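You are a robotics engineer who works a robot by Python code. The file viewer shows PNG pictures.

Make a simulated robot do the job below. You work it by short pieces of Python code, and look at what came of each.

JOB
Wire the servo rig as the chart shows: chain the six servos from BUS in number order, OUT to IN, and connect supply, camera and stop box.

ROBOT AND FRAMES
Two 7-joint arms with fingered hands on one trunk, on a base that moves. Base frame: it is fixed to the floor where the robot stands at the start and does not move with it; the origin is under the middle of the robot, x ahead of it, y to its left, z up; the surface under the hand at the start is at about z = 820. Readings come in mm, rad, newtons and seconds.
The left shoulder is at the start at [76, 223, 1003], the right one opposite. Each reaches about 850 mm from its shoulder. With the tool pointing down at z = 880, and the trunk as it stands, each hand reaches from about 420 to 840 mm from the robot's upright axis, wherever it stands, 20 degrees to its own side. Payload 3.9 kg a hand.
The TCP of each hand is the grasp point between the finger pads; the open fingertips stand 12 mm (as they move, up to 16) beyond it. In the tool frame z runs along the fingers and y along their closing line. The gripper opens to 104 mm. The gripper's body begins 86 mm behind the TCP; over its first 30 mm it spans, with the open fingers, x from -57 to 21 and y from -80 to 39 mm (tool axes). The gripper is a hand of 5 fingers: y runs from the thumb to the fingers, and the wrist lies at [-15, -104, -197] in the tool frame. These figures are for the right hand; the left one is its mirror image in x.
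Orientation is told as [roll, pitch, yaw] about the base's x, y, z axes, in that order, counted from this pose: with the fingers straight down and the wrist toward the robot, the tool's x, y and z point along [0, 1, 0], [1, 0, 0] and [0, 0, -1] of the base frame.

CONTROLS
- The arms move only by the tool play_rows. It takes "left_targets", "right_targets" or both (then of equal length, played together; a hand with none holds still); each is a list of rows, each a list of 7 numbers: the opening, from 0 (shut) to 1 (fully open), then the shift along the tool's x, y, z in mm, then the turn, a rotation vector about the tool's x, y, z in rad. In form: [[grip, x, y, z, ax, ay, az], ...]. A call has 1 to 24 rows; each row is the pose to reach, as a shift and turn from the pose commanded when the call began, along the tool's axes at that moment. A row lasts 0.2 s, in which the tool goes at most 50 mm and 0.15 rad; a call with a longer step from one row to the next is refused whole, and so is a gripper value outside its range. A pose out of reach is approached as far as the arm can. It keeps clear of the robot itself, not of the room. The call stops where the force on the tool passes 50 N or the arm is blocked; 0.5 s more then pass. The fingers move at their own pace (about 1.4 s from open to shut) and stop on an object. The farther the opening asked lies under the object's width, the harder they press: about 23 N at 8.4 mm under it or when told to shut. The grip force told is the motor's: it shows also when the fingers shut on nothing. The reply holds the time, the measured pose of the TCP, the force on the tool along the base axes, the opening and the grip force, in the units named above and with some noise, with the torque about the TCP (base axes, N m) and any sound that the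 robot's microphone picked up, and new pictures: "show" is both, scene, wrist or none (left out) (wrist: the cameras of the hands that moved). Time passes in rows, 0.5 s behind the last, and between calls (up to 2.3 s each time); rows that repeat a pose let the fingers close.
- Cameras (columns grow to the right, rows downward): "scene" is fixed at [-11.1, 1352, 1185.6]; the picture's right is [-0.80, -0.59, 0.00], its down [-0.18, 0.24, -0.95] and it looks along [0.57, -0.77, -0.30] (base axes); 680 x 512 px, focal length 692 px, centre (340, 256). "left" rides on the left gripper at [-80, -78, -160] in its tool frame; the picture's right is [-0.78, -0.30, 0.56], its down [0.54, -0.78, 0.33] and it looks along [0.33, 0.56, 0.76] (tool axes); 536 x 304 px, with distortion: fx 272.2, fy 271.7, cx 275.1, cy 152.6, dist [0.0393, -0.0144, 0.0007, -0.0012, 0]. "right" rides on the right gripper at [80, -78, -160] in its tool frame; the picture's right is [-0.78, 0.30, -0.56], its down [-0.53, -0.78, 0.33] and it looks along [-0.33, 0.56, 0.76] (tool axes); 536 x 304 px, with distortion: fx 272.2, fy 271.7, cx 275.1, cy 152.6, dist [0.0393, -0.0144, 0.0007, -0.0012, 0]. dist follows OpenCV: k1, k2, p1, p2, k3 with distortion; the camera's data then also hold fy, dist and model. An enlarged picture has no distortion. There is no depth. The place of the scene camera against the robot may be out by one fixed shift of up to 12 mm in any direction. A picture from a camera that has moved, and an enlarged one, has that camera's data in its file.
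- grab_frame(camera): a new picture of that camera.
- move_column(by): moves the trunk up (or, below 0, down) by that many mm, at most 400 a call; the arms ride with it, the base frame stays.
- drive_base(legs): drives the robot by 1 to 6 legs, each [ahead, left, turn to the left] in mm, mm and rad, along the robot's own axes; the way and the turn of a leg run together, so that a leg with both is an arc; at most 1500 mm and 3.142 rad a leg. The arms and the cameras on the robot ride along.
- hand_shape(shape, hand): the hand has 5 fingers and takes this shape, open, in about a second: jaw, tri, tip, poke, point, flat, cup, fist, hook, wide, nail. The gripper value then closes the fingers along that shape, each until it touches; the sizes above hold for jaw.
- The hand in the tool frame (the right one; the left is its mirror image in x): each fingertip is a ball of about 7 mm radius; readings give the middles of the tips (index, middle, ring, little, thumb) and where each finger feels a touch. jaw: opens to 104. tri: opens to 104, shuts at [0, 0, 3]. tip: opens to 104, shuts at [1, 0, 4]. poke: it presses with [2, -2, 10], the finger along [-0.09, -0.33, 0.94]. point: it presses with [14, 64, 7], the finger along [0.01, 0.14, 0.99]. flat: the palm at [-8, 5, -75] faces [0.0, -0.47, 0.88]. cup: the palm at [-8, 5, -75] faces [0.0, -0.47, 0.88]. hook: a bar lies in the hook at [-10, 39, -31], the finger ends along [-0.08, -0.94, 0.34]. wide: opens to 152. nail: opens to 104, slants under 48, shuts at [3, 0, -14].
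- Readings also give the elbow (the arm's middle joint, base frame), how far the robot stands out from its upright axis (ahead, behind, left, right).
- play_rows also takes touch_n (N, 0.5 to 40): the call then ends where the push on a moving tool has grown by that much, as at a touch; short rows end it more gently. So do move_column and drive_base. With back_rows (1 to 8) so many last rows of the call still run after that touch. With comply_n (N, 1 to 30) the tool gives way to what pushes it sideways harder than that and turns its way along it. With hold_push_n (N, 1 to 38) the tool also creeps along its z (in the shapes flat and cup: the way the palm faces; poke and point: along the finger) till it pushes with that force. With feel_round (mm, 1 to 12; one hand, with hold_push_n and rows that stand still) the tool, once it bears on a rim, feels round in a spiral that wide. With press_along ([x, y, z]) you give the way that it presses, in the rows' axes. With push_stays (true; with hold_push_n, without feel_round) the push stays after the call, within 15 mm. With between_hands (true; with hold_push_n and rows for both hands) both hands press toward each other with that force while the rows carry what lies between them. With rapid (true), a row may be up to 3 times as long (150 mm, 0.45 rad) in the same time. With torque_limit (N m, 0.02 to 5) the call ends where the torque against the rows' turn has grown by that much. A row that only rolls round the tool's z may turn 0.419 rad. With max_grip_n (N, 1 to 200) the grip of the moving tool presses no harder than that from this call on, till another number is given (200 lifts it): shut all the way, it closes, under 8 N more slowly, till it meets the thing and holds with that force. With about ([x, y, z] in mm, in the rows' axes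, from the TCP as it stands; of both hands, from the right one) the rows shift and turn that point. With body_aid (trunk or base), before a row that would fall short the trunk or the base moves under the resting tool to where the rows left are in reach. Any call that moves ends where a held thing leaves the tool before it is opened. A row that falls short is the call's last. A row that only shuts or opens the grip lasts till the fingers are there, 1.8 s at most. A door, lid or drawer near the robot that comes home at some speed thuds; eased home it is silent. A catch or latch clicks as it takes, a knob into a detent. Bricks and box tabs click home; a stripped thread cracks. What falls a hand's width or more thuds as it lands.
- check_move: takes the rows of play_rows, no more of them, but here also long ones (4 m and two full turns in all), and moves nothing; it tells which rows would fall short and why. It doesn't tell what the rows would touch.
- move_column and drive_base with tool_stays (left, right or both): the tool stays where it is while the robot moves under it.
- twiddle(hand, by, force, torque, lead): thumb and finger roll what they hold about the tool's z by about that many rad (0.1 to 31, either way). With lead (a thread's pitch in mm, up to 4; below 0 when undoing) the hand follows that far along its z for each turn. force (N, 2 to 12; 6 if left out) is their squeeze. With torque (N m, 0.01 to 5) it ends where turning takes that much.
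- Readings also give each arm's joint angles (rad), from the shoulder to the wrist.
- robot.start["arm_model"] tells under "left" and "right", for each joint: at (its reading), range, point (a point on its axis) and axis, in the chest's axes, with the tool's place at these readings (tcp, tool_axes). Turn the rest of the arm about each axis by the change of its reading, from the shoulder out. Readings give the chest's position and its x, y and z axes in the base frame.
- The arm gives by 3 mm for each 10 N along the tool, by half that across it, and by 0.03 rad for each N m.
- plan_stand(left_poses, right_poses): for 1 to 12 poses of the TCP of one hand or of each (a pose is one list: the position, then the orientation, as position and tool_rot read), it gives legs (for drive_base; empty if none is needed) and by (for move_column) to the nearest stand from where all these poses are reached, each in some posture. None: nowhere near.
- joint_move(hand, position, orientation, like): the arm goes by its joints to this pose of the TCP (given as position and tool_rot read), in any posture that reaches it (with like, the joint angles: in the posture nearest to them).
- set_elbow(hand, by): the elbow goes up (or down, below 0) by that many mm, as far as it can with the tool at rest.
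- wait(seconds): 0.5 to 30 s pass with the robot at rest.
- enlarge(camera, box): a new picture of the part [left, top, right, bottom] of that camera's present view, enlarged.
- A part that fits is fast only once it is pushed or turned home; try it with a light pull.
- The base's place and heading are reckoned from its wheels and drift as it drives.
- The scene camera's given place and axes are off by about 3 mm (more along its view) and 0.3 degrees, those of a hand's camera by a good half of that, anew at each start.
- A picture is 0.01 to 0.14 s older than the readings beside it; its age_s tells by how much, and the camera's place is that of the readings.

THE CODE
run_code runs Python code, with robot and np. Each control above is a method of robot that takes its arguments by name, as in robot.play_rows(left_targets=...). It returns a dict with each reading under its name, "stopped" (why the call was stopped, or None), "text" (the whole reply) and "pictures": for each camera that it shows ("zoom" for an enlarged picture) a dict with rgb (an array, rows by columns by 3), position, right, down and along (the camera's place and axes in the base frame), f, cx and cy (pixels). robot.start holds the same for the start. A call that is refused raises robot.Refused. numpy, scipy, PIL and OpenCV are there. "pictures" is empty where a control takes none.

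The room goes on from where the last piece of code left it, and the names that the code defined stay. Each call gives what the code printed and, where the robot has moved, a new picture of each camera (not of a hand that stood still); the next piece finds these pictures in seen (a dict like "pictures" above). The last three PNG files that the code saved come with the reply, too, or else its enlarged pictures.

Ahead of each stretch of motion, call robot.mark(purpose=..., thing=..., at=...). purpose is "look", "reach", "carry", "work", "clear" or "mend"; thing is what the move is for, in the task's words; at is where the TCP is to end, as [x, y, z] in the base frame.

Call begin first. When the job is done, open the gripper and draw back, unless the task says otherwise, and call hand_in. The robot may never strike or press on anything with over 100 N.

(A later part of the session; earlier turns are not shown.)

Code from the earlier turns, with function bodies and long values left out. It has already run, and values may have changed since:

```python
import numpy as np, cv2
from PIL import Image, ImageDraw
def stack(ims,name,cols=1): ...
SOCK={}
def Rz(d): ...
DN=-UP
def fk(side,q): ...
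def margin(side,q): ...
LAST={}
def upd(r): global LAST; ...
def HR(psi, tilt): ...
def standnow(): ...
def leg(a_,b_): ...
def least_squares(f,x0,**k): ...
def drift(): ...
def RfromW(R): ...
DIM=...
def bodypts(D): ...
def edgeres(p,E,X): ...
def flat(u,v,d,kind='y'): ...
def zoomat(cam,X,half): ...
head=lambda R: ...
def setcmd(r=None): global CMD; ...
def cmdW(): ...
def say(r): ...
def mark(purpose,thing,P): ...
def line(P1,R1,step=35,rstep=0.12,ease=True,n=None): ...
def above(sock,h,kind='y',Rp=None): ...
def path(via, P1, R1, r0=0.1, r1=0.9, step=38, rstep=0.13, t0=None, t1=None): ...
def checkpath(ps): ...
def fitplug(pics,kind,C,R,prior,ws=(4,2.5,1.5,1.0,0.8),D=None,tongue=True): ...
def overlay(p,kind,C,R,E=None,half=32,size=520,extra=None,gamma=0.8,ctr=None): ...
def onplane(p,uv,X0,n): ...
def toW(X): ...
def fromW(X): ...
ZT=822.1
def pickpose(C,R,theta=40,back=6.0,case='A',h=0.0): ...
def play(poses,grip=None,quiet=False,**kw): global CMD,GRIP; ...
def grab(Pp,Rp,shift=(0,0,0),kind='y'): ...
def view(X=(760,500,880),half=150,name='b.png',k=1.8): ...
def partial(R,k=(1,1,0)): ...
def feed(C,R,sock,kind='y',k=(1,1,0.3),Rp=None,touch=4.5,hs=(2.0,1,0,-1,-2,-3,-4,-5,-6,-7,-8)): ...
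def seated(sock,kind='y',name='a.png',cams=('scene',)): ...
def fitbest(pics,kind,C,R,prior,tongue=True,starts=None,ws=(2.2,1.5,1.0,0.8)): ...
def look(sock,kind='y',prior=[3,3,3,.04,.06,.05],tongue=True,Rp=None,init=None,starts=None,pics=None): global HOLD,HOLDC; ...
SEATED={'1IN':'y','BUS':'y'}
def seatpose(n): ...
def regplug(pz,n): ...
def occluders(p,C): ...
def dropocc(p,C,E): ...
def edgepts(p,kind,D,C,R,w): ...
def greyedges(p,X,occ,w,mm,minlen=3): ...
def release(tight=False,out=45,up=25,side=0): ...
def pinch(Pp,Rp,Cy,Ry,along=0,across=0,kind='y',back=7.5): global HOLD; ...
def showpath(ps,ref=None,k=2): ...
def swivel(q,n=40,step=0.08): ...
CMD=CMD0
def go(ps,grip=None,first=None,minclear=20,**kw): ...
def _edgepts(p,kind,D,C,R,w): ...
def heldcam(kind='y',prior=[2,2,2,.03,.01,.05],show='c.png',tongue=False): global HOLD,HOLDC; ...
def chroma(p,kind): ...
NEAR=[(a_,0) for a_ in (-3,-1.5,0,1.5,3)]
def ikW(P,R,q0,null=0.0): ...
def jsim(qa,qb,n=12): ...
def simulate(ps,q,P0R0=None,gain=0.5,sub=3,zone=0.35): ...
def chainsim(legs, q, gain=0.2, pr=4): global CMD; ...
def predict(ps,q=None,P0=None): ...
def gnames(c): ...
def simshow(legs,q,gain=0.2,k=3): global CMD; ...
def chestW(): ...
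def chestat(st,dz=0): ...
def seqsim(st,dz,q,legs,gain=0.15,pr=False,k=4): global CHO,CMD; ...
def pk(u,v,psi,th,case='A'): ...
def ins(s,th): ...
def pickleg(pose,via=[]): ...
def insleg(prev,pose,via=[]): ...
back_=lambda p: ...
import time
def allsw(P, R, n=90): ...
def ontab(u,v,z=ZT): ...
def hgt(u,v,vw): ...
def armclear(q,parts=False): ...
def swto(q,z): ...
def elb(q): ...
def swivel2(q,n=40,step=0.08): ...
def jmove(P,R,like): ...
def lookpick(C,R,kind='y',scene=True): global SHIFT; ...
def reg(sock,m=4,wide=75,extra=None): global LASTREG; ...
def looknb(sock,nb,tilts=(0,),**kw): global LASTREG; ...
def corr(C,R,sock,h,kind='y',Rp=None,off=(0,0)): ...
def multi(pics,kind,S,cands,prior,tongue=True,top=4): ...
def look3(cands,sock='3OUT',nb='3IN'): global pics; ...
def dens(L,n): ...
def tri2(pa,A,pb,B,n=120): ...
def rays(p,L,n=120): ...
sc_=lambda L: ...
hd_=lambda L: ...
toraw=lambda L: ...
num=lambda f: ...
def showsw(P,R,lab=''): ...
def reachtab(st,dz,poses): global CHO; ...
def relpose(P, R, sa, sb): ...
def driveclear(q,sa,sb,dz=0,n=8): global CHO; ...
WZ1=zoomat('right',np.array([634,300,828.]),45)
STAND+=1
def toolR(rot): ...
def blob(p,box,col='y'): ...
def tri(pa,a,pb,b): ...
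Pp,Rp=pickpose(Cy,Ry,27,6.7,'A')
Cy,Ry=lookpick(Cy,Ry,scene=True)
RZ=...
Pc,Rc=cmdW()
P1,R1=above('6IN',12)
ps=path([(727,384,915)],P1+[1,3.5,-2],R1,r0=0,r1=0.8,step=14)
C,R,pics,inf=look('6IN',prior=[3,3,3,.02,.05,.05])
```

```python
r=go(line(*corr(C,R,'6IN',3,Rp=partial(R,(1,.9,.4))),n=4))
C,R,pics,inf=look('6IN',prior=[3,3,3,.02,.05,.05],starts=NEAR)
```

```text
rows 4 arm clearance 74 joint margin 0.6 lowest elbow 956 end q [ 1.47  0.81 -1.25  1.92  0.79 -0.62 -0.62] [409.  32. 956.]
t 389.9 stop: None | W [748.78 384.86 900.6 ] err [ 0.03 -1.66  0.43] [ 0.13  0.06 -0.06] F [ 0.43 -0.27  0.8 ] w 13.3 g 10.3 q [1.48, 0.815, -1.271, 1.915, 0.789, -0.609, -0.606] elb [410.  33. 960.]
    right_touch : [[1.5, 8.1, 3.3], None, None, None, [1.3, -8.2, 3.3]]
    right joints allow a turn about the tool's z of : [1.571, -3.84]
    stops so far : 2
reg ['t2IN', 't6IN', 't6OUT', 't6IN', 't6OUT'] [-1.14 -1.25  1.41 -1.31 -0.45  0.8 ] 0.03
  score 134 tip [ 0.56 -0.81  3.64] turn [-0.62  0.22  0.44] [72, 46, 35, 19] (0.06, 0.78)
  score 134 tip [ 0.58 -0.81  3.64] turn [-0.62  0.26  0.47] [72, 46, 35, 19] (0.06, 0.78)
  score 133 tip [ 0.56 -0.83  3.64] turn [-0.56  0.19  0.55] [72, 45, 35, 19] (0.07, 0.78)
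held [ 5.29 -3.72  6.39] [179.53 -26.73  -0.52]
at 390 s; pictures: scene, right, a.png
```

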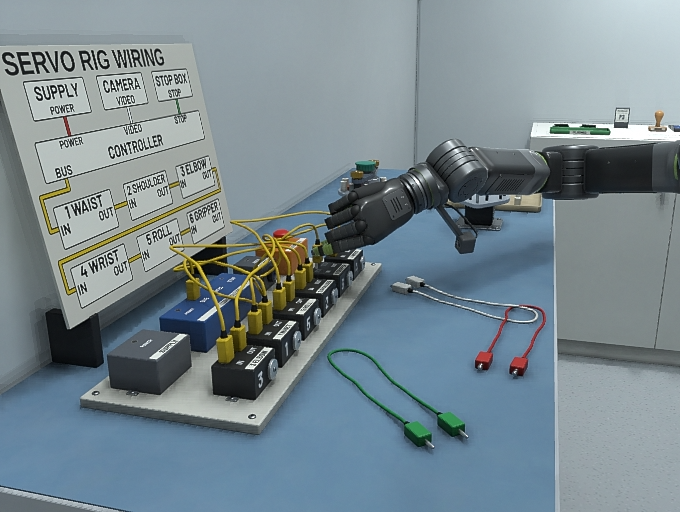

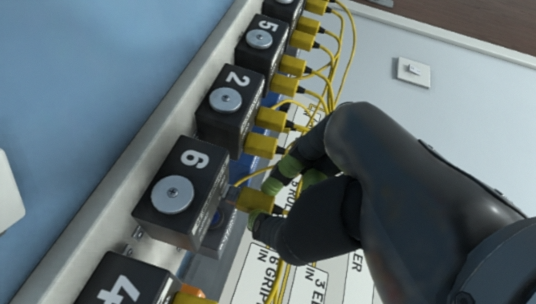

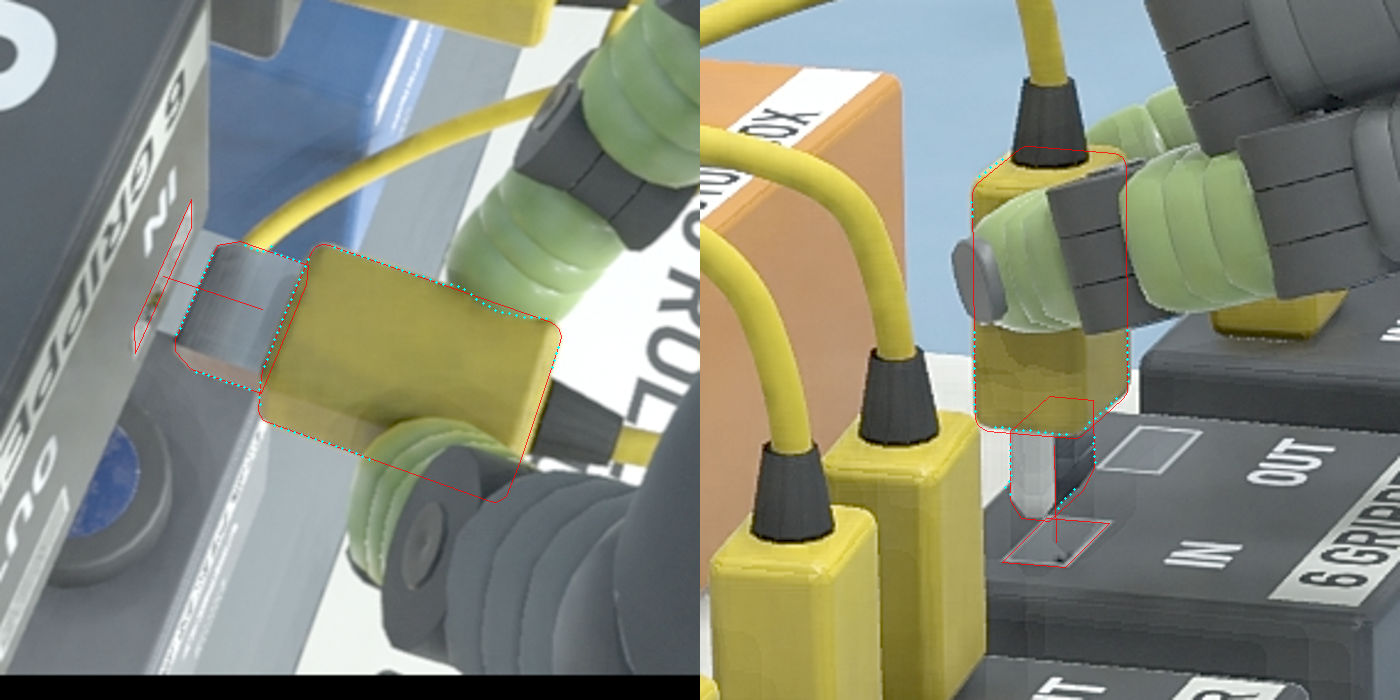

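```python
mark('work','yellow plug into 6 IN',SOCK['6IN']+[-4,0,19])
d=feed(C+[-0.3,0.2,0],R,'6IN',k=(.7,.5,.3))
def push2(n=15,rows=11,d=(1.0,0,0)):
    Pc,Rc=cmdW(); return play([(Pc+np.array(d,float)*min(1,(i+1)/4),Rc) for i in range(rows)],hold_push_n=n,press_along=[float(v) for v in Rc.T@DN])
if d<-2: r=push2(15,11,(1.2,-0.3,0))
g_,im=seated('6IN',cams=('scene','right'))
```

```text
t 392.7 stop: stopped in row 11 (right hand): the force on the tool changed by as much as was asked; the commanded pose now lies on the row's line, as far along as the tool got | W [748.62 386.73 892.8 ] err [0.05 1.05 3.86] [-0.14 -0.16 -0.08] F [-0.87  0.53  0.9 ] w 12.0 g 22.7 q [1.464, 0.808, -1.271, 1.913, 0.764, -0.611, -0.602] elb [409.  34. 952.]
    right_touch : [[0.1, 9.0, 3.0], None, None, None, [-0.1, -7.5, 1.8]]
    right joints allow a turn about the tool's z of : [1.571, -3.84]
    stops so far : 2
    stopped in row 11 (right hand) : the force on the tool changed by as much as was asked; the commanded pose now lies on the row's line, as far along as the tool got
depth by arm -4.2
t 395.0 stop: None | W [749.   386.91 884.7 ] err [-0.81  0.48 -8.1 ] [ 0.32 -1.09  0.04] F [-1.72 -1.5  15.1 ] w 12.4 g 23.1 q [1.428, 0.808, -1.265, 1.908, 0.717, -0.583, -0.593] elb [407.  34. 947.]
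    right_mean force : [-1.5, -0.45, 11.86]
    right_touch : [[0.6, 9.7, 2.5], None, None, None, [-2.7, -7.0, 2.2]]
    right joints allow a turn about the tool's z of : [1.571, -3.84]
    heard : snap
    stops so far : 2
6IN gap 0.16 [30, 0] (0.05, 0.87)
at 395 s; pictures: scene, right, a.png
```

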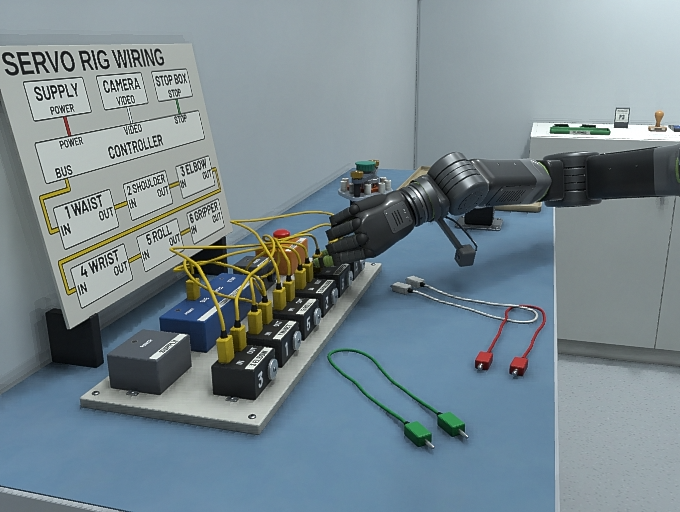

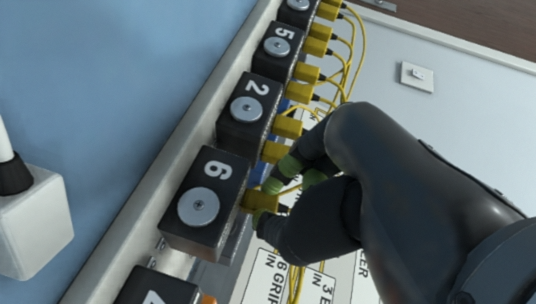

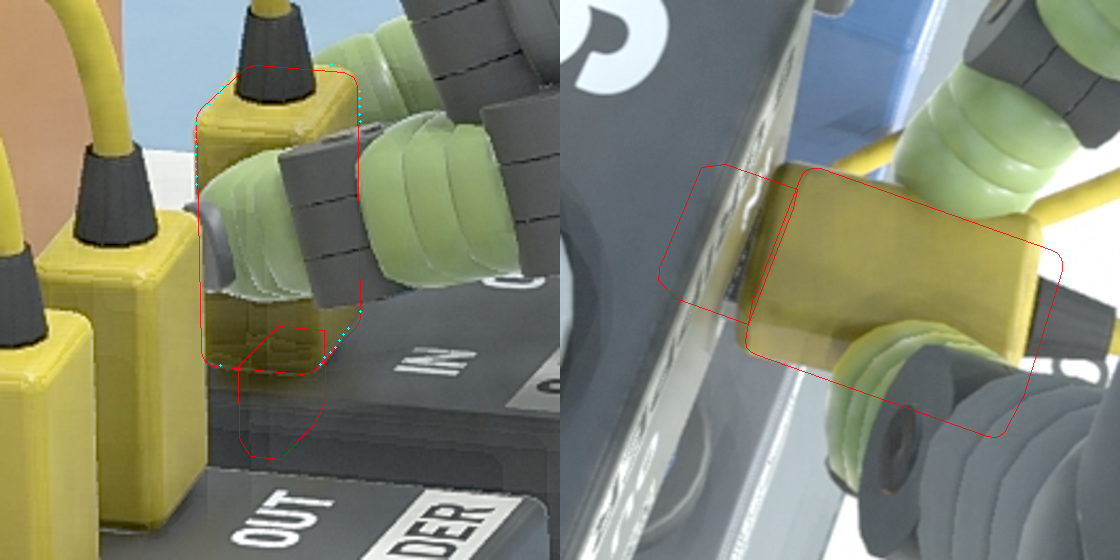

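```python
SEATED['6IN']='y'
rl=release(False,out=65,up=60,side=5)
mark('clear','yellow plug in 6 IN',rl[-1][0])
r=go(rl,grip=[0.19]*3+[0.21,0.23,0.24])
pw=view((810,500,910),150,'a.png'); PWs=pw
```

```text
rows 6 arm clearance 72 joint margin 0.34 lowest elbow 953 end q [ 1.53  0.88 -1.19  2.17  0.77 -0.81 -0.48] [394.  14. 978.]
t 396.7 stop: None | W [682.76 390.23 942.3 ] err [ 1.02 -1.69 -9.95] [-0.27  1.09  0.01] F [-0.08  0.35 -0.5 ] w 22.7 g 0.0 q [1.513, 0.881, -1.19, 2.166, 0.778, -0.808, -0.483] elb [399.  16. 972.]
    right joints allow a turn about the tool's z of : [2.269, -4.014]
    stops so far : 2
at 397 s; pictures: scene, right, a.png
```

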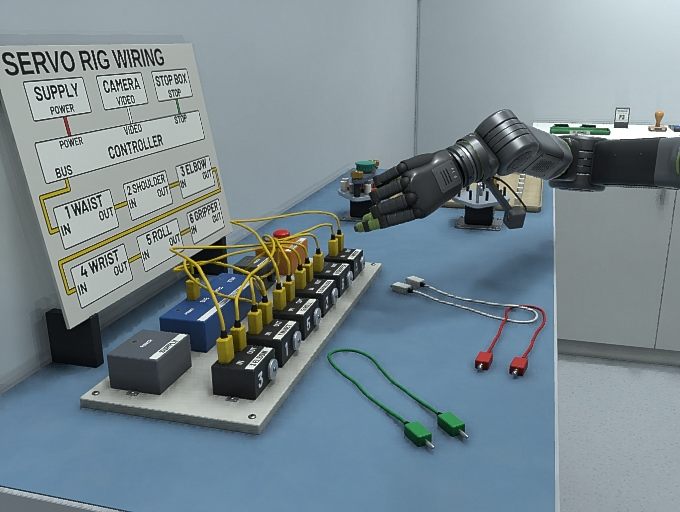

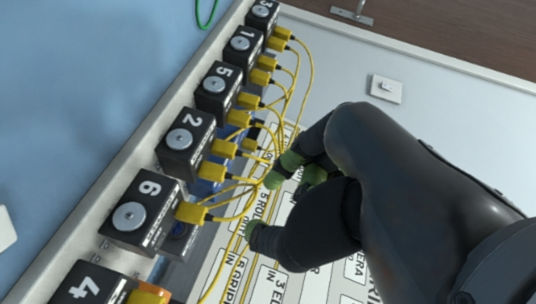

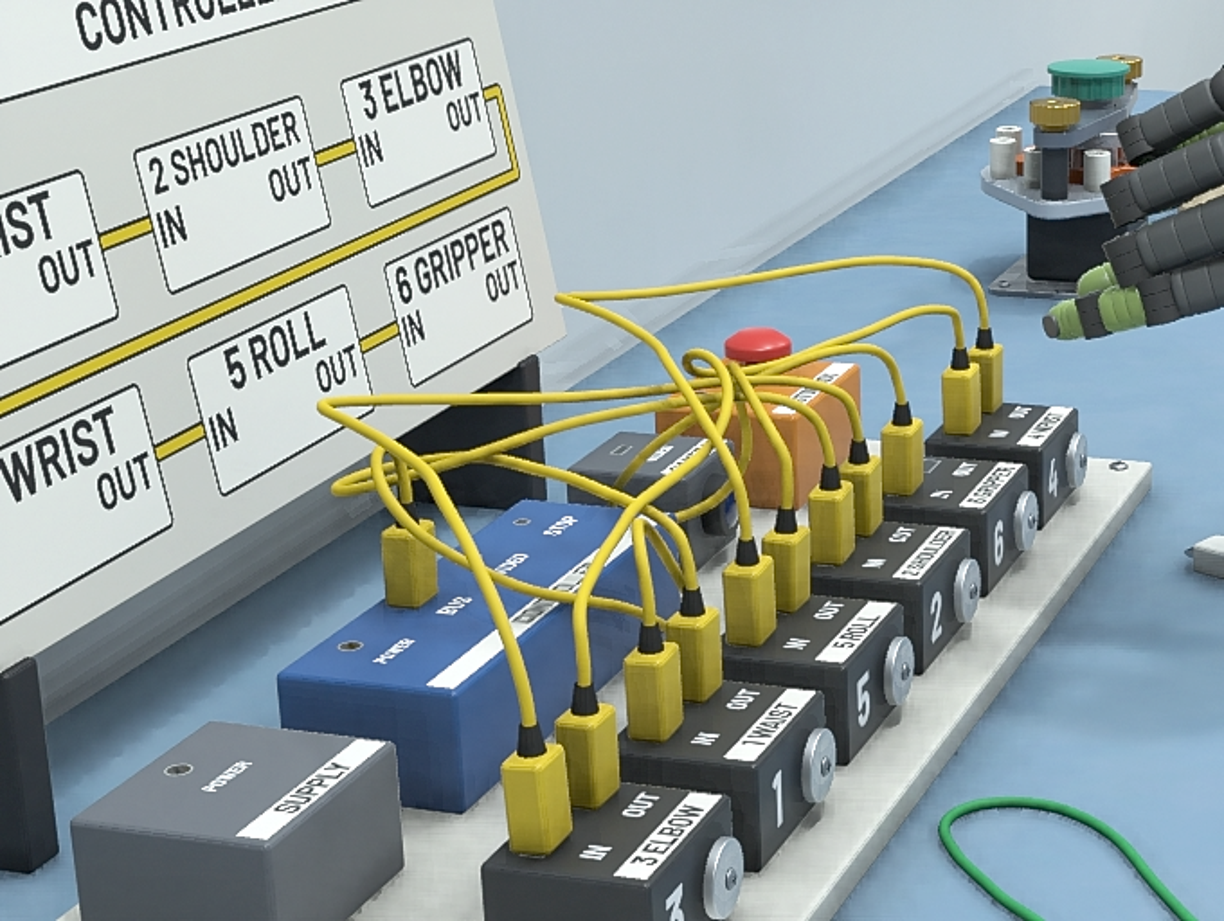

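```python
pr_=zoomat('scene',np.array([486,525,829.]),40); pg_=zoomat('scene',np.array([538,688,829.]),40); pw_=zoomat('scene',np.array([634,300,829.]),40)
stack([Image.fromarray(p['rgb']) for p in (pr_,pg_,pw_)],'a.png',cols=2)
```

```text
at 397 s; pictures: a.png
```

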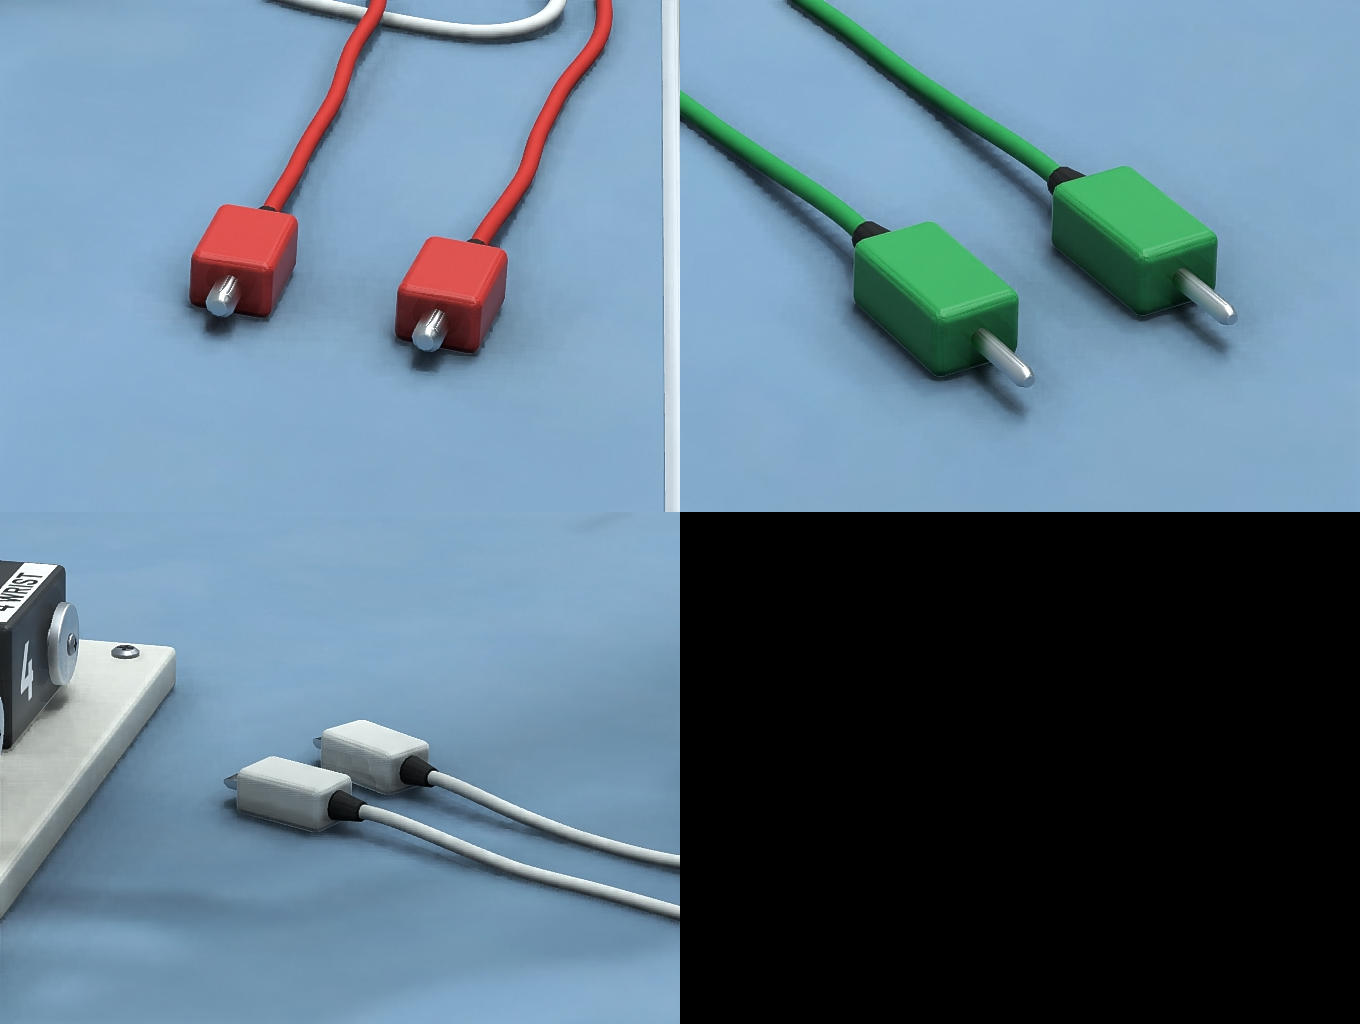

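```python
def tonguepts(D):
    L=D[0]/2
    if D[5]==D[6]: return np.array([[x,(D[5]/2-c)*np.cos(a_),(D[5]/2-c)*np.sin(a_)] for x,c in[(L,0),(L+D[4]-2,0),(L+D[4],.7)] for a_ in np.arange(16)*np.pi/8])
    return np.array([[x,sy*(D[5]/2-c),sz*(D[6]/2-c)] for x,c in[(L,0),(L+D[4]-2,0),(L+D[4],.8)] for sy in(-1,1) for sz in(-1,1)])
def fitdims(kind,items,D0):
    D=list(D0); poses=[np.array(x,float) for p,x in items]
    def mk(x,D): return np.array([x[0],x[1],ZT+D[2]/2]),Rz(x[2])
    for w in (6,4,3,2,1.3,0.9,0.8):
        Es=[edgepts(p,kind,D,*mk(x,D),w) for (p,_),x in zip(items,poses)]
        def f(z):
            D2=list(z[:3])+D[3:]; o=[]
            for i,((p,_),E) in enumerate(zip(items,Es)):
                C,R=mk(z[3+3*i:6+3*i],D2); o+=list(edgeres(p,E,bodypts(D2)@R.T+C))
            return np.r_[o,(z[:3]-np.array(D0[:3]))*(0.05 if w<3 else 3)]
        s=least_squares(f,np.r_[D[:3],np.concatenate(poses)],loss='soft_l1',f_scale=0.2*w); D=list(s.x[:3])+D[3:]; poses=list(s.x[3:].reshape(-1,3))
    for (p,_),E in zip(items,Es): p['E']=[e[0] for e in E]
    print(kind,np.round(D,2),[x.round(1) for x in poses],[len(E) for E in Es],np.median(np.abs(s.fun)).round(2))
    return D,[mk(x,D) for x in poses]
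ims=[]
for kind,items in (('r',[(pr_,(505,523,88)),(pr_,(467,528,88)),(RZ[0],(505,525,88)),(RZ[1],(467,530,88))]),('g',[(pg_,(553,698,135)),(pg_,(523,675,135)),(RZ[2],(553,700,135)),(RZ[2],(523,677,135))]),('w',[(pw_,(642,318,-22)),(pw_,(627,283,-22)),(WZ1,(642,318,-22)),(WZ1,(627,283,-22))])):
    D,po=fitdims(kind,items,DIM[kind]); DIM[kind]=[float(v) for v in D]
    ims+=[overlay(p,kind,C,R,half=28,size=350) for (p,_),(C,R) in zip(items,po)]
stack(ims,'a.png',cols=4)
```

```text
r [26.42 15.93 11.    1.6  10.    5.5   5.5 ] [array([504.3, 527.2,  84.9]), array([465.2, 531.2,  82. ]), array([505.7, 530. ,  87.9]), array([466.9, 534.3,  88. ])] [65, 66, 79, 69] 0.12
g [24.71 14.91 11.69  1.6  14.    3.5   3.5 ] [array([549.7, 701.8, 137.1]), array([522. , 676. , 136.6]), array([551.1, 702.7, 133.7]), array([523.5, 677.2, 134. ])] [79, 79, 91, 92] 0.06
w [25.8  15.62 10.6   1.6   7.    8.4   2.6 ] [array([644.1, 312.2, -26.4]), array([629.6, 279.1, -38.6]), array([644.1, 317.9, -29.2]), array([631.8, 282.9, -28.8])] [67, 60, 64, 55] 0.13
at 397 s; pictures: a.png
```

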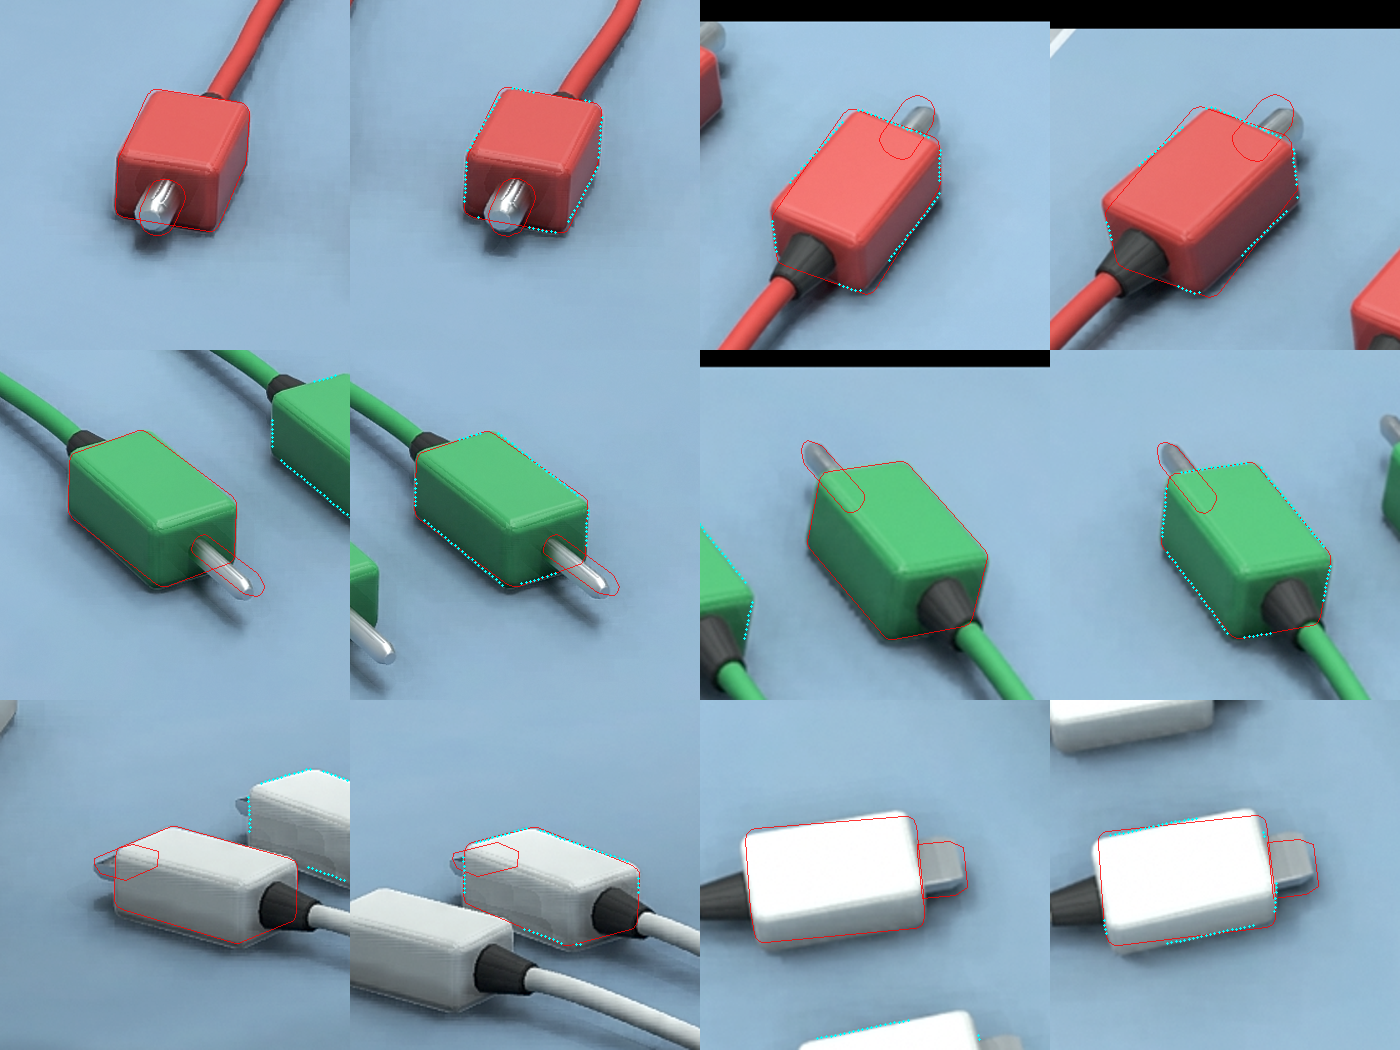

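```python
b_=DIM['y'][:4]; DIM['r']=b_+[9,5.0,5.0]; DIM['g']=b_+[11,3.4,3.4]; DIM['w']=b_+[6.3,8.2,2.6]
ims=[]
for kind,items in (('r',[(pr_,(504.3,527,84)),(pr_,(465.2,531,82)),(RZ[0],(505.7,530,84)),(RZ[1],(467,534,82))]),('g',[(pg_,(549.7,702,135)),(pg_,(522,676,135)),(RZ[2],(551,702.7,134)),(RZ[2],(523.5,677,134))]),('w',[(pw_,(644,314,-24)),(pw_,(630,280,-27)),(WZ1,(644,318,-25)),(WZ1,(632,283,-25))])):
    for p,x in items:
        C,R=flat(*x,kind); C,R,inf=fitplug([p],kind,C,R,[6,6,.15,.01,.01,.25],ws=(3,2,1.5,1,.8),tongue=False); print(kind,C,round(head(R),1),inf['n'],inf['med']); ims.append(overlay(p,kind,C,R,half=26,size=350))
stack(ims,'a.png',cols=4)
```

```text
r [504.33 527.55 827.75] 82.2 [67, 0] (0.02, 1.0)
r [465.22 531.57 827.75] 79.5 [68, 0] (0.04, 1.0)
r [505.54 530.07 827.75] 83.2 [92, 0] (0.07, 0.99)
r [466.64 534.35 827.75] 81.5 [100, 0] (0.1, 0.88)
g [549.77 701.43 827.74] 133.4 [83, 0] (0.04, 1.0)
g [522.1  675.64 827.74] 133.3 [81, 0] (0.06, 1.0)
g [551.13 703.05 827.72] 132.4 [99, 0] (0.09, 0.93)
g [523.44 677.61 827.72] 132.6 [96, 0] (0.08, 1.0)
w [644.09 313.56 827.75] -30.4 [63, 0] (0.22, 0.59)
w [629.1  280.64 827.74] -30.4 [64, 0] (0.15, 0.69)
w [643.79 317.89 827.75] -19.1 [83, 0] (0.26, 0.58)
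w [631.55 282.91 827.75] -17.3 [74, 0] (0.22, 0.73)
at 397 s; pictures: a.png
```

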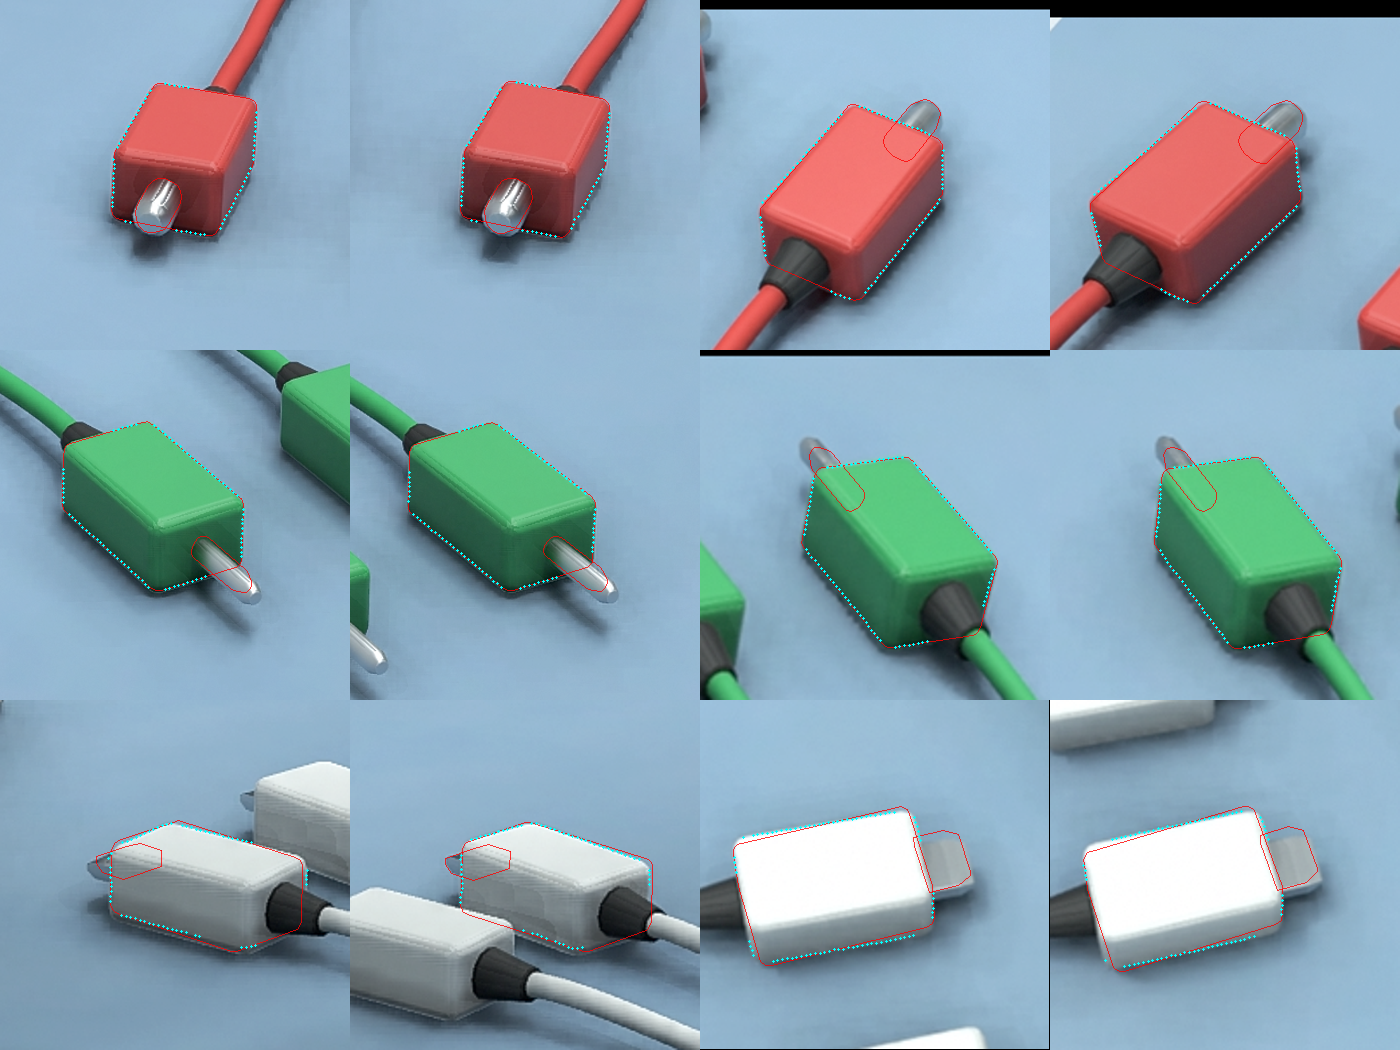

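```python
DIM['r']=b_+[9.2,5.3,5.3]; DIM['g']=b_+[14,3.5,3.5]; DIM['w']=b_+[6.7,8.3,2.6]
c_now,Cm_now=chestW(); s_now=standnow(); q_now=np.array(LAST['right_joint angles'])
t0=time.time()
PO=[pk(504,527,82,40),(np.array([570,480,1290.]),HR(120,5)),(np.array([545,810,1285.]),HR(165,5)),ins('SUP',40),pk(590,800,165,40),ins('PWR',40)]
res=[]
for dz in (0,100):
  for hd in (-15,0,15,30):
    sup={-15:285,0:265,15:285,30:301}[hd]
    for u in (425-sup-35,425-sup-110):
        for v in (750,850,950,1050):
            o=reachtab((u,v,hd),dz,PO); res.append((min(o),(u,v,hd),dz,[float(x) for x in o]))
res.sort(key=lambda x:-x[0])
for r_ in res[:20]: print(r_)
print(time.time()-t0)
L_=robot.grab_frame(camera='left')
```

```text
(-1, (105, 750, -15), 0, [0.25, 0.27, -1.0, 0.33, -1.0, 0.5])
(-1, (105, 850, -15), 0, [0.45, -1.0, -1.0, 0.5, -1.0, 0.39])
(-1, (105, 950, -15), 0, [0.73, -1.0, -1.0, 0.34, -1.0, -1.0])
(-1, (105, 1050, -15), 0, [0.85, -1.0, -1.0, -1.0, -1.0, -1.0])
(-1, (30, 750, -15), 0, [0.51, -1.0, -1.0, -1.0, -1.0, -1.0])
(-1, (30, 850, -15), 0, [0.69, -1.0, -1.0, -1.0, -1.0, -1.0])
(-1, (30, 950, -15), 0, [0.96, -1.0, -1.0, -1.0, -1.0, -1.0])
(-1, (30, 1050, -15), 0, [0.87, -1.0, -1.0, -1.0, -1.0, -1.0])
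(-1, (125, 750, 0), 0, [0.02, 0.19, 0.31, 0.91, -1.0, 1.08])
(-1, (125, 850, 0), 0, [0.25, 0.11, 0.28, 1.09, -1.0, 1.09])
(-1, (125, 950, 0), 0, [0.56, -1.0, 0.21, 1.08, -1.0, 0.88])
(-1, (125, 1050, 0), 0, [0.6, -1.0, 0.04, 0.85, -1.0, 0.09])
(-1, (50, 750, 0), 0, [0.24, 0.23, -1.0, 0.64, -1.0, 0.67])
(-1, (50, 850, 0), 0, [0.45, -1.0, -1.0, 0.65, -1.0, 0.45])
(-1, (50, 950, 0), 0, [0.68, -1.0, -1.0, 0.41, -1.0, -1.0])
(-1, (50, 1050, 0), 0, [0.48, -1.0, -1.0, -1.0, -1.0, -1.0])
(-1, (105, 750, 15), 0, [-1.0, 0.03, 0.31, 1.04, -1.0, 1.06])
(-1, (105, 850, 15), 0, [0.25, -1.0, 0.25, 1.07, -1.0, 1.09])
(-1, (105, 950, 15), 0, [0.27, -1.0, 0.14, 1.08, -1.0, 0.93])
(-1, (105, 1050, 15), 0, [0.36, -1.0, -1.0, 0.92, -1.0, 0.54])
11.608713865280151
at 397 s; pictures: none, as the robot has not moved
```

```python
CHO=chestat((100,880,10),0)
try:
    for a_ in [(590,800,165,40),(560,800,150,40),(560,800,130,40),(600,800,120,40)]:
        o=allsw(*pk(*a_)); print(a_,len(o),[ (x[0].round(2).tolist(),round(x[2],2),np.round(armclear(x[0],True)).tolist()) for x in o[:1]])
finally: CHO=None
for r_ in res:
    pass
PO=[pk(504,527,82,40),(np.array([560,500,1280.]),HR(120,-10)),(np.array([520,800,1280.]),HR(140,-10)),ins('SUP',40),pk(565,800,140,40),ins('PWR',40)]
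res=[]
for dz in (0,80,160):
  for hd in (0,15,30):
    sup={-15:285,0:265,15:285,30:301}[hd]
    for u in (425-sup-35,425-sup-110):
        for v in (750,850,950,1050):
            o=reachtab((u,v,hd),dz,PO); res.append((min(o),(u,v,hd),dz,[float(x) for x in o]))
res.sort(key=lambda x:-x[0])
for r_ in res[:16]: print(r_)
```

```text
(590, 800, 165, 40) 52 [([-1.1, 2.38, 0.96, 1.38, 2.85, -1.17, -0.79], np.float64(0.01), [62.0, -6.0, 193.0, 349.0])]
(560, 800, 150, 40) 54 [([-0.98, 2.19, 0.87, 1.71, 2.78, -0.85, -0.59], np.float64(0.09), [62.0, 40.0, 263.0, 357.0])]
(560, 800, 130, 40) 53 [([-0.86, 2.03, 0.77, 1.96, 2.55, -0.5, -0.2], np.float64(0.3), [62.0, 83.0, 312.0, 379.0])]
(600, 800, 120, 40) 52 [([-0.86, 2.05, 0.77, 1.93, 2.43, -0.39, 0.02], np.float64(0.29), [62.0, 69.0, 296.0, 374.0])]
(np.float64(0.38), (50, 750, 0), 160, [0.48, 0.48, 0.6, 0.38, 0.76, 0.4])
(np.float64(0.33), (50, 750, 0), 80, [0.33, 0.35, 0.48, 0.61, 0.82, 0.62])
(np.float64(0.32), (105, 850, 15), 80, [0.33, 0.42, 0.32, 1.09, 0.67, 1.07])
(np.float64(0.3), (50, 850, 0), 80, [0.53, 0.3, 0.47, 0.61, 0.92, 0.37])
(np.float64(0.3), (105, 1050, 15), 80, [0.36, 0.33, 0.3, 0.91, 0.44, 0.48])
(np.float64(0.28), (125, 750, 0), 160, [0.28, 0.4, 0.54, 0.85, 0.91, 1.01])
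(np.float64(0.27), (14, 850, 30), 160, [0.27, 0.49, 0.3, 1.0, 0.67, 0.79])
(np.float64(0.26), (105, 950, 15), 160, [0.26, 0.4, 0.35, 1.04, 0.82, 0.77])
(np.float64(0.25), (14, 750, 30), 80, [0.25, 0.41, 0.29, 1.18, 0.85, 1.12])
(np.float64(0.24), (50, 750, 0), 0, [0.24, 0.24, 0.35, 0.64, 0.84, 0.67])
(np.float64(0.24), (50, 850, 0), 0, [0.45, 0.24, 0.33, 0.65, 0.85, 0.45])
(np.float64(0.24), (105, 950, 15), 80, [0.34, 0.37, 0.24, 1.06, 0.74, 0.92])
(np.float64(0.24), (105, 850, 15), 160, [0.24, 0.37, 0.43, 1.19, 0.8, 1.06])
(np.float64(0.24), (30, 750, 15), 160, [0.24, 0.3, 0.51, 0.84, 1.06, 0.81])
(np.float64(0.22), (125, 850, 0), 80, [0.34, 0.22, 0.41, 1.07, 0.81, 1.1])
(np.float64(0.2), (14, 750, 30), 160, [0.2, 0.41, 0.4, 1.07, 0.98, 1.01])
at 397 s; pictures: none, as the robot has not moved
```

```python
Pp,Rp=pk(504.3,527.5,82,40); iS=ins('SUP',40); iP=ins('PWR',40); p2=pk(570,800,145,40)
def redlegs():
    return [([(560,680,980),Pp+[5,40,90]],Pp,Rp,dict(r0=0.25,r1=0.85,t0=0,t1=0.7)),
        ([Pp+[3,-3,70],(530,505,1050)],np.array([560,500,1280.]),HR(115,-5),dict(r0=0.3,r1=1,t0=0.3,t1=1)),
        ([],np.array([515,810,1280.]),HR(145,-5),dict(r0=0,r1=1)),
        ([(520,810,1235),(600,790,1190),(740,730,1080),(830,690,960)],*iS,dict(r0=0.2,r1=0.8,t0=0.2,t1=0.8)),
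        ([(790,690,990),(650,770,970)],*p2,dict(r0=0.3,r1=0.9,t0=0.2,t1=0.9)),
        ([p2[0]+[3,0,60],(700,680,1040),(830,590,990)],*iP,dict(r0=0.1,r1=0.8,t0=0.1,t1=0.8))]
for st,dz in [((70,850,5),80),((105,880,12),80),((100,930,8),80),((90,820,5),120),((60,800,0),100)]:
    o2=seqsim(st,dz,q_now,redlegs()); print(st,dz)
    for x in o2: print('    ',x[:3],x[3].round(2),x[4])
```

```text
(70, 850, 5) 80
     (62, np.float64(0.33), 0) [ 1.3   1.78 -1.63  2.08  2.02 -0.2   0.24] [ 131.  304. 1125.]
     (82, np.float64(0.0), 8) [ 2.23  0.94 -0.86  1.34  1.47 -2.01  0.03] [ 347.  390. 1207.]
     (321, np.float64(0.0), 8) [ 2.28  0.44 -0.98  1.45  1.73 -1.79  0.28] [ 419.  526. 1260.]
     (54, np.float64(0.25), 8) [ 1.41  0.57 -1.    0.96  1.64 -0.77 -1.74] [ 431.  490. 1013.]
     (38, np.float64(0.64), 8) [ 1.24  0.7  -1.11  1.42  1.97 -1.13 -0.2 ] [394. 452. 979.]
     (49, np.float64(0.56), 8) [ 1.4   0.65 -0.89  0.83  1.79 -0.9  -1.99] [ 419.  465. 1016.]
(105, 880, 12) 80
     (62, np.float64(0.27), 0) [ 1.66  2.13 -1.97  2.09  2.28 -0.37 -0.17] [ 113.  360. 1115.]
     (82, np.float64(0.34), 0) [ 0.48  2.18  0.32  1.44  2.22 -1.54 -0.17] [ 229.  406. 1294.]
     (296, np.float64(0.05), 0) [ 0.15  2.52  0.8   1.69  2.59 -1.2  -0.05] [ 276.  502. 1377.]
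     (90, np.float64(0.0), 53) [-1.15  2.13  1.13  1.36  2.46 -0.34 -1.96] [ 448.  448. 1136.]
     (65, np.float64(0.01), 53) [-0.98  2.16  0.78  1.72  2.83 -0.74 -0.63] [ 443.  449. 1163.]
     (82, np.float64(0.0), 53) [-1.15  2.06  1.15  1.16  2.62 -0.62 -2.16] [ 431.  431. 1133.]
(100, 930, 8) 80
     (62, np.float64(0.32), 0) [ 1.65  2.01 -1.93  1.92  2.47 -0.47 -0.34] [ 109.  398. 1112.]
     (82, np.float64(0.0), 28) [ 2.33  1.12 -0.87  1.27  1.46 -2.01 -0.16] [ 354.  446. 1197.]
     (306, np.float64(0.0), 28) [ 2.4   0.71 -1.08  1.53  1.91 -1.8   0.21] [ 421.  544. 1263.]
     (67, np.float64(0.24), 28) [ 1.42  0.83 -1.07  1.05  1.87 -0.78 -1.85] [ 441.  516. 1032.]
     (32, np.float64(0.64), 28) [ 1.33  1.   -1.28  1.52  2.22 -1.09 -0.36] [ 400.  475. 1026.]
     (47, np.float64(0.55), 28) [ 1.42  0.87 -0.98  0.82  2.02 -0.96 -2.13] [ 434.  506. 1037.]
(90, 820, 5) 120
     (62, np.float64(0.25), 0) [ 1.32  1.72 -1.8   2.13  0.89 -0.06  1.29] [ 166.  273. 1153.]
     (82, np.float64(0.0), 5) [ 0.33  2.57  0.04  1.6  -0.4   1.05  2.77] [ 169.  423. 1419.]
     (353, np.float64(0.0), 46) [-0.02  2.57  0.86  1.69 -0.49  0.96  3.  ] [ 259.  442. 1417.]
     (165, np.float64(0.0), 155) [-1.15  2.43  1.18  1.13 -0.53  0.36  1.05] [ 439.  420. 1192.]
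     (144, np.float64(0.0), 155) [-1.01  2.42  0.93  1.49 -0.25  0.88  2.58] [ 430.  417. 1224.]
     (152, np.float64(0.0), 179) [-1.15  2.41  1.29  0.81 -0.56  0.79  1.05] [ 437.  417. 1193.]
(60, 800, 0) 100
     (62, np.float64(0.32), 0) [ 1.12  1.52 -1.43  2.1   1.07 -0.24  1.18] [ 147.  249. 1105.]
     (82, np.float64(0.12), 0) [ 2.22  0.83 -0.99  1.41  1.54 -1.88  0.15] [ 325.  344. 1234.]
     (352, np.float64(0.13), 0) [ 2.26  0.27 -1.04  1.4   1.69 -1.67  0.29] [ 399.  502. 1281.]
     (50, np.float64(0.36), 0) [ 1.45  0.31 -1.05  0.75  1.65 -0.71 -1.81] [ 423.  489. 1032.]
     (41, np.float64(0.7), 0) [ 1.27  0.45 -1.17  1.24  1.91 -1.11 -0.23] [389. 448. 985.]
     (50, np.float64(0.63), 0) [ 1.44  0.41 -0.95  0.67  1.77 -0.84 -2.04] [ 412.  455. 1034.]
at 397 s; pictures: none, as the robot has not moved
```

```python
def seq2(st,dz,q,legs,gain=0.15):
    global CHO,CMD
    keep=CMD; out=[]
    try:
        CHO=chestat(st,dz); c,Cm=CHO; p_,R_,_,_=fk('right',q); CMD=(fromW(Cm@p_+c),RfromW(Cm@R_))
        for via,P,R,kw in legs:
            ps_=path(via,P,R,**kw); o=simulate(ps_,q,gain=gain,sub=1); q=o[-1][0]; p_,R_,_,_=fk('right',q); err=np.linalg.norm(Cm@p_+c-P)
            out.append((round(min(armclear(a) for a,e in o)),round(float(min(margin('right',a).min() for a,e in o)),2),round(float(max(a[5] for a,e in o)),2),round(err),q,o[-1][1].round()))
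            CMD=(fromW(P),RfromW(R))
    finally: CHO=None; CMD=keep
    return out
def redlegs(a=(100,25),b=(145,5)):
    return [([(560,680,980),Pp+[5,40,90]],Pp,Rp,dict(r0=0.25,r1=0.85,t0=0,t1=0.7)),
        ([Pp+[3,-3,70],(530,505,1050)],np.array([560,510,1275.]),HR(*a),dict(r0=0.3,r1=1,t0=0.3,t1=1)),
        ([],np.array([515,810,1275.]),HR(*b),dict(r0=0,r1=1)),
        ([(520,810,1235),(600,790,1190),(740,730,1080),(830,690,960)],*iS,dict(r0=0.2,r1=0.8,t0=0.2,t1=0.8)),
        ([(790,690,990),(650,770,970)],*p2,dict(r0=0.3,r1=0.9,t0=0.2,t1=0.9)),
        ([p2[0]+[3,0,60],(700,680,1040),(830,590,990)],*iP,dict(r0=0.1,r1=0.8,t0=0.1,t1=0.8))]
t0=time.time(); res=[]
for st in [(50,800,0),(60,860,3),(110,870,0),(50,850,12),(100,920,8),(40,920,12)]:
    for dz in (0,50):
        for a_ in ((95,30),(100,10),(85,40)):
            o2=seq2(st,dz,q_now,redlegs(a_)); res.append((min(x[1] for x in o2),min(x[0] for x in o2),max(x[2] for x in o2),st,dz,a_,o2))
res.sort(key=lambda x:-x[0]); print(time.time()-t0)
for r_ in res[:12]: print(r_[:6],[x[1] for x in r_[6]],[x[0] for x in r_[6]])
for x in res[0][6]: print(x)
```

```text
36.5819525718689
(0.25, 41, -0.37, (50, 800, 0), 50, (85, 40)) [0.31, 0.34, 0.25, 0.32, 0.61, 0.55] [62, 84, 308, 50, 41, 50]
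(0.23, 41, -0.37, (50, 800, 0), 50, (95, 30)) [0.31, 0.24, 0.23, 0.33, 0.62, 0.56] [62, 84, 316, 50, 41, 50]
(0.18, 41, -0.51, (50, 800, 0), 0, (85, 40)) [0.3, 0.28, 0.18, 0.26, 0.55, 0.49] [62, 84, 286, 50, 41, 50]
(0.16, 41, -0.51, (50, 800, 0), 0, (95, 30)) [0.3, 0.16, 0.16, 0.26, 0.55, 0.49] [62, 84, 293, 50, 41, 50]
(0.14, 41, -0.33, (60, 860, 3), 50, (85, 40)) [0.34, 0.22, 0.14, 0.23, 0.56, 0.49] [62, 84, 291, 50, 41, 50]
(0.11, 41, -0.37, (50, 800, 0), 50, (100, 10)) [0.31, 0.11, 0.12, 0.32, 0.61, 0.55] [62, 84, 323, 50, 41, 50]
(0.1, 41, -0.33, (60, 860, 3), 50, (95, 30)) [0.34, 0.1, 0.11, 0.24, 0.56, 0.49] [62, 84, 300, 50, 41, 50]
(0.1, 41, -0.32, (110, 870, 0), 50, (85, 40)) [0.3, 0.16, 0.1, 0.21, 0.56, 0.47] [62, 84, 273, 50, 41, 50]
(0.08, 41, -0.49, (60, 860, 3), 0, (85, 40)) [0.34, 0.15, 0.08, 0.18, 0.5, 0.42] [62, 84, 272, 50, 41, 50]
(0.07, 41, -0.51, (50, 800, 0), 0, (100, 10)) [0.3, 0.07, 0.07, 0.26, 0.55, 0.49] [62, 84, 298, 50, 41, 50]
(0.05, 41, -0.49, (110, 870, 0), 0, (85, 40)) [0.29, 0.09, 0.05, 0.16, 0.51, 0.42] [62, 84, 251, 50, 41, 50]
(0.04, 41, -0.49, (60, 860, 3), 0, (95, 30)) [0.34, 0.04, 0.04, 0.18, 0.5, 0.42] [62, 84, 278, 50, 41, 50]
(62, 0.31, -0.37, 0, array([ 1.28,  1.56, -1.42,  2.14,  1.31, -0.37,  1.03]), array([ 129.,  248., 1065.]))
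(84, 0.34, -0.43, 0, array([ 2.17,  0.95, -0.92,  1.36,  1.73, -1.65,  0.9 ]), array([ 291.,  316., 1163.]))
(308, 0.25, -1.66, 0, array([ 2.32,  0.2 , -1.01,  1.1 ,  1.81, -1.72,  0.21]), array([ 382.,  522., 1250.]))
(50, 0.32, -0.79, 0, array([ 1.54,  0.28, -1.03,  0.7 ,  1.63, -0.79, -1.78]), array([ 422.,  497., 1009.]))
(41, 0.61, -0.8, 0, array([ 1.34,  0.44, -1.13,  1.25,  1.91, -1.18, -0.15]), array([389., 449., 955.]))
(50, 0.55, -0.91, 0, array([ 1.53,  0.39, -0.94,  0.61,  1.74, -0.91, -2.  ]), array([ 412.,  463., 1012.]))
at 397 s; pictures: none, as the robot has not moved
```

```python
st=(60,795,0)
o2=seq2(st,50,q_now,redlegs((85,40)))
for x in o2: print(x)
print(driveclear(q_now,s_now,st,50))
mark('reach','red power cable',Pp)
r=upd(robot.move_column(by=50)); setcmd(); say(r)
r=robot.drive_base(legs=[leg(standnow(),st)]); upd(r)
DGUESS=drift().copy(); STAND+=1; setcmd(); say(r); print(standnow(), LAST['chest position'], LAST['chest axes'])
```

```text
(62, 0.27, -0.36, 0, array([ 1.26,  1.58, -1.41,  2.18,  1.24, -0.36,  1.09]), array([ 134.,  242., 1068.]))
(84, 0.3, -0.42, 0, array([ 2.15,  0.96, -0.89,  1.4 ,  1.73, -1.66,  0.93]), array([ 300.,  309., 1160.]))
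(301, 0.25, -1.67, 0, array([ 2.31,  0.2 , -0.99,  1.14,  1.8 , -1.72,  0.25]), array([ 393.,  518., 1250.]))
(50, 0.32, -0.77, 0, array([ 1.52,  0.32, -1.05,  0.8 ,  1.59, -0.77, -1.69]), array([ 428.,  480., 1004.]))
(41, 0.62, -0.79, 0, array([ 1.33,  0.45, -1.13,  1.31,  1.89, -1.16, -0.11]), array([396., 440., 952.]))
(50, 0.56, -0.89, 0, array([ 1.5 ,  0.43, -0.95,  0.74,  1.7 , -0.89, -1.91]), array([ 415.,  444., 1003.]))
[(134, array([682., 388., 994.])), (147, array([674., 433., 994.])), (149, array([665., 478., 994.])), (151, array([656., 522., 994.])), (153, array([648., 567., 994.])), (156, array([639., 611., 994.])), (159, array([631., 656., 994.])), (163, array([622., 701., 994.]))]
t 398.0 stop: None | W [683.75 391.46 990.8 ] err [0. 0. 0.] [0. 0. 0.] F [-0.07 -0.19 -0.8 ] w 22.7 g 0.0 q [1.293, 0.806, -1.025, 2.087, 0.813, -0.848, -0.646] elb [383.  30. 994.]
    stops so far : 2
t 400.6 stop: None | W [626.46 700.97 993.5 ] err [0. 0. 0.] [0. 0. 0.] F [-0.1   0.89 -0.7 ] w 22.7 g 0.1 q [1.293, 0.808, -1.025, 2.087, 0.817, -0.845, -0.646] elb [324. 341. 994.]
    stops so far : 2
(np.float64(64.59221217467544), np.float64(791.7569488968073), np.float64(-0.46213918603892523)) [-204.1, 771.5, 1084.8] [[0.9343, 0.3319, -0.1302], [-0.335, 0.9422, -0.0017], [0.1221, 0.0452, 0.9915]]
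at 401 s; pictures: scene, right, left
```

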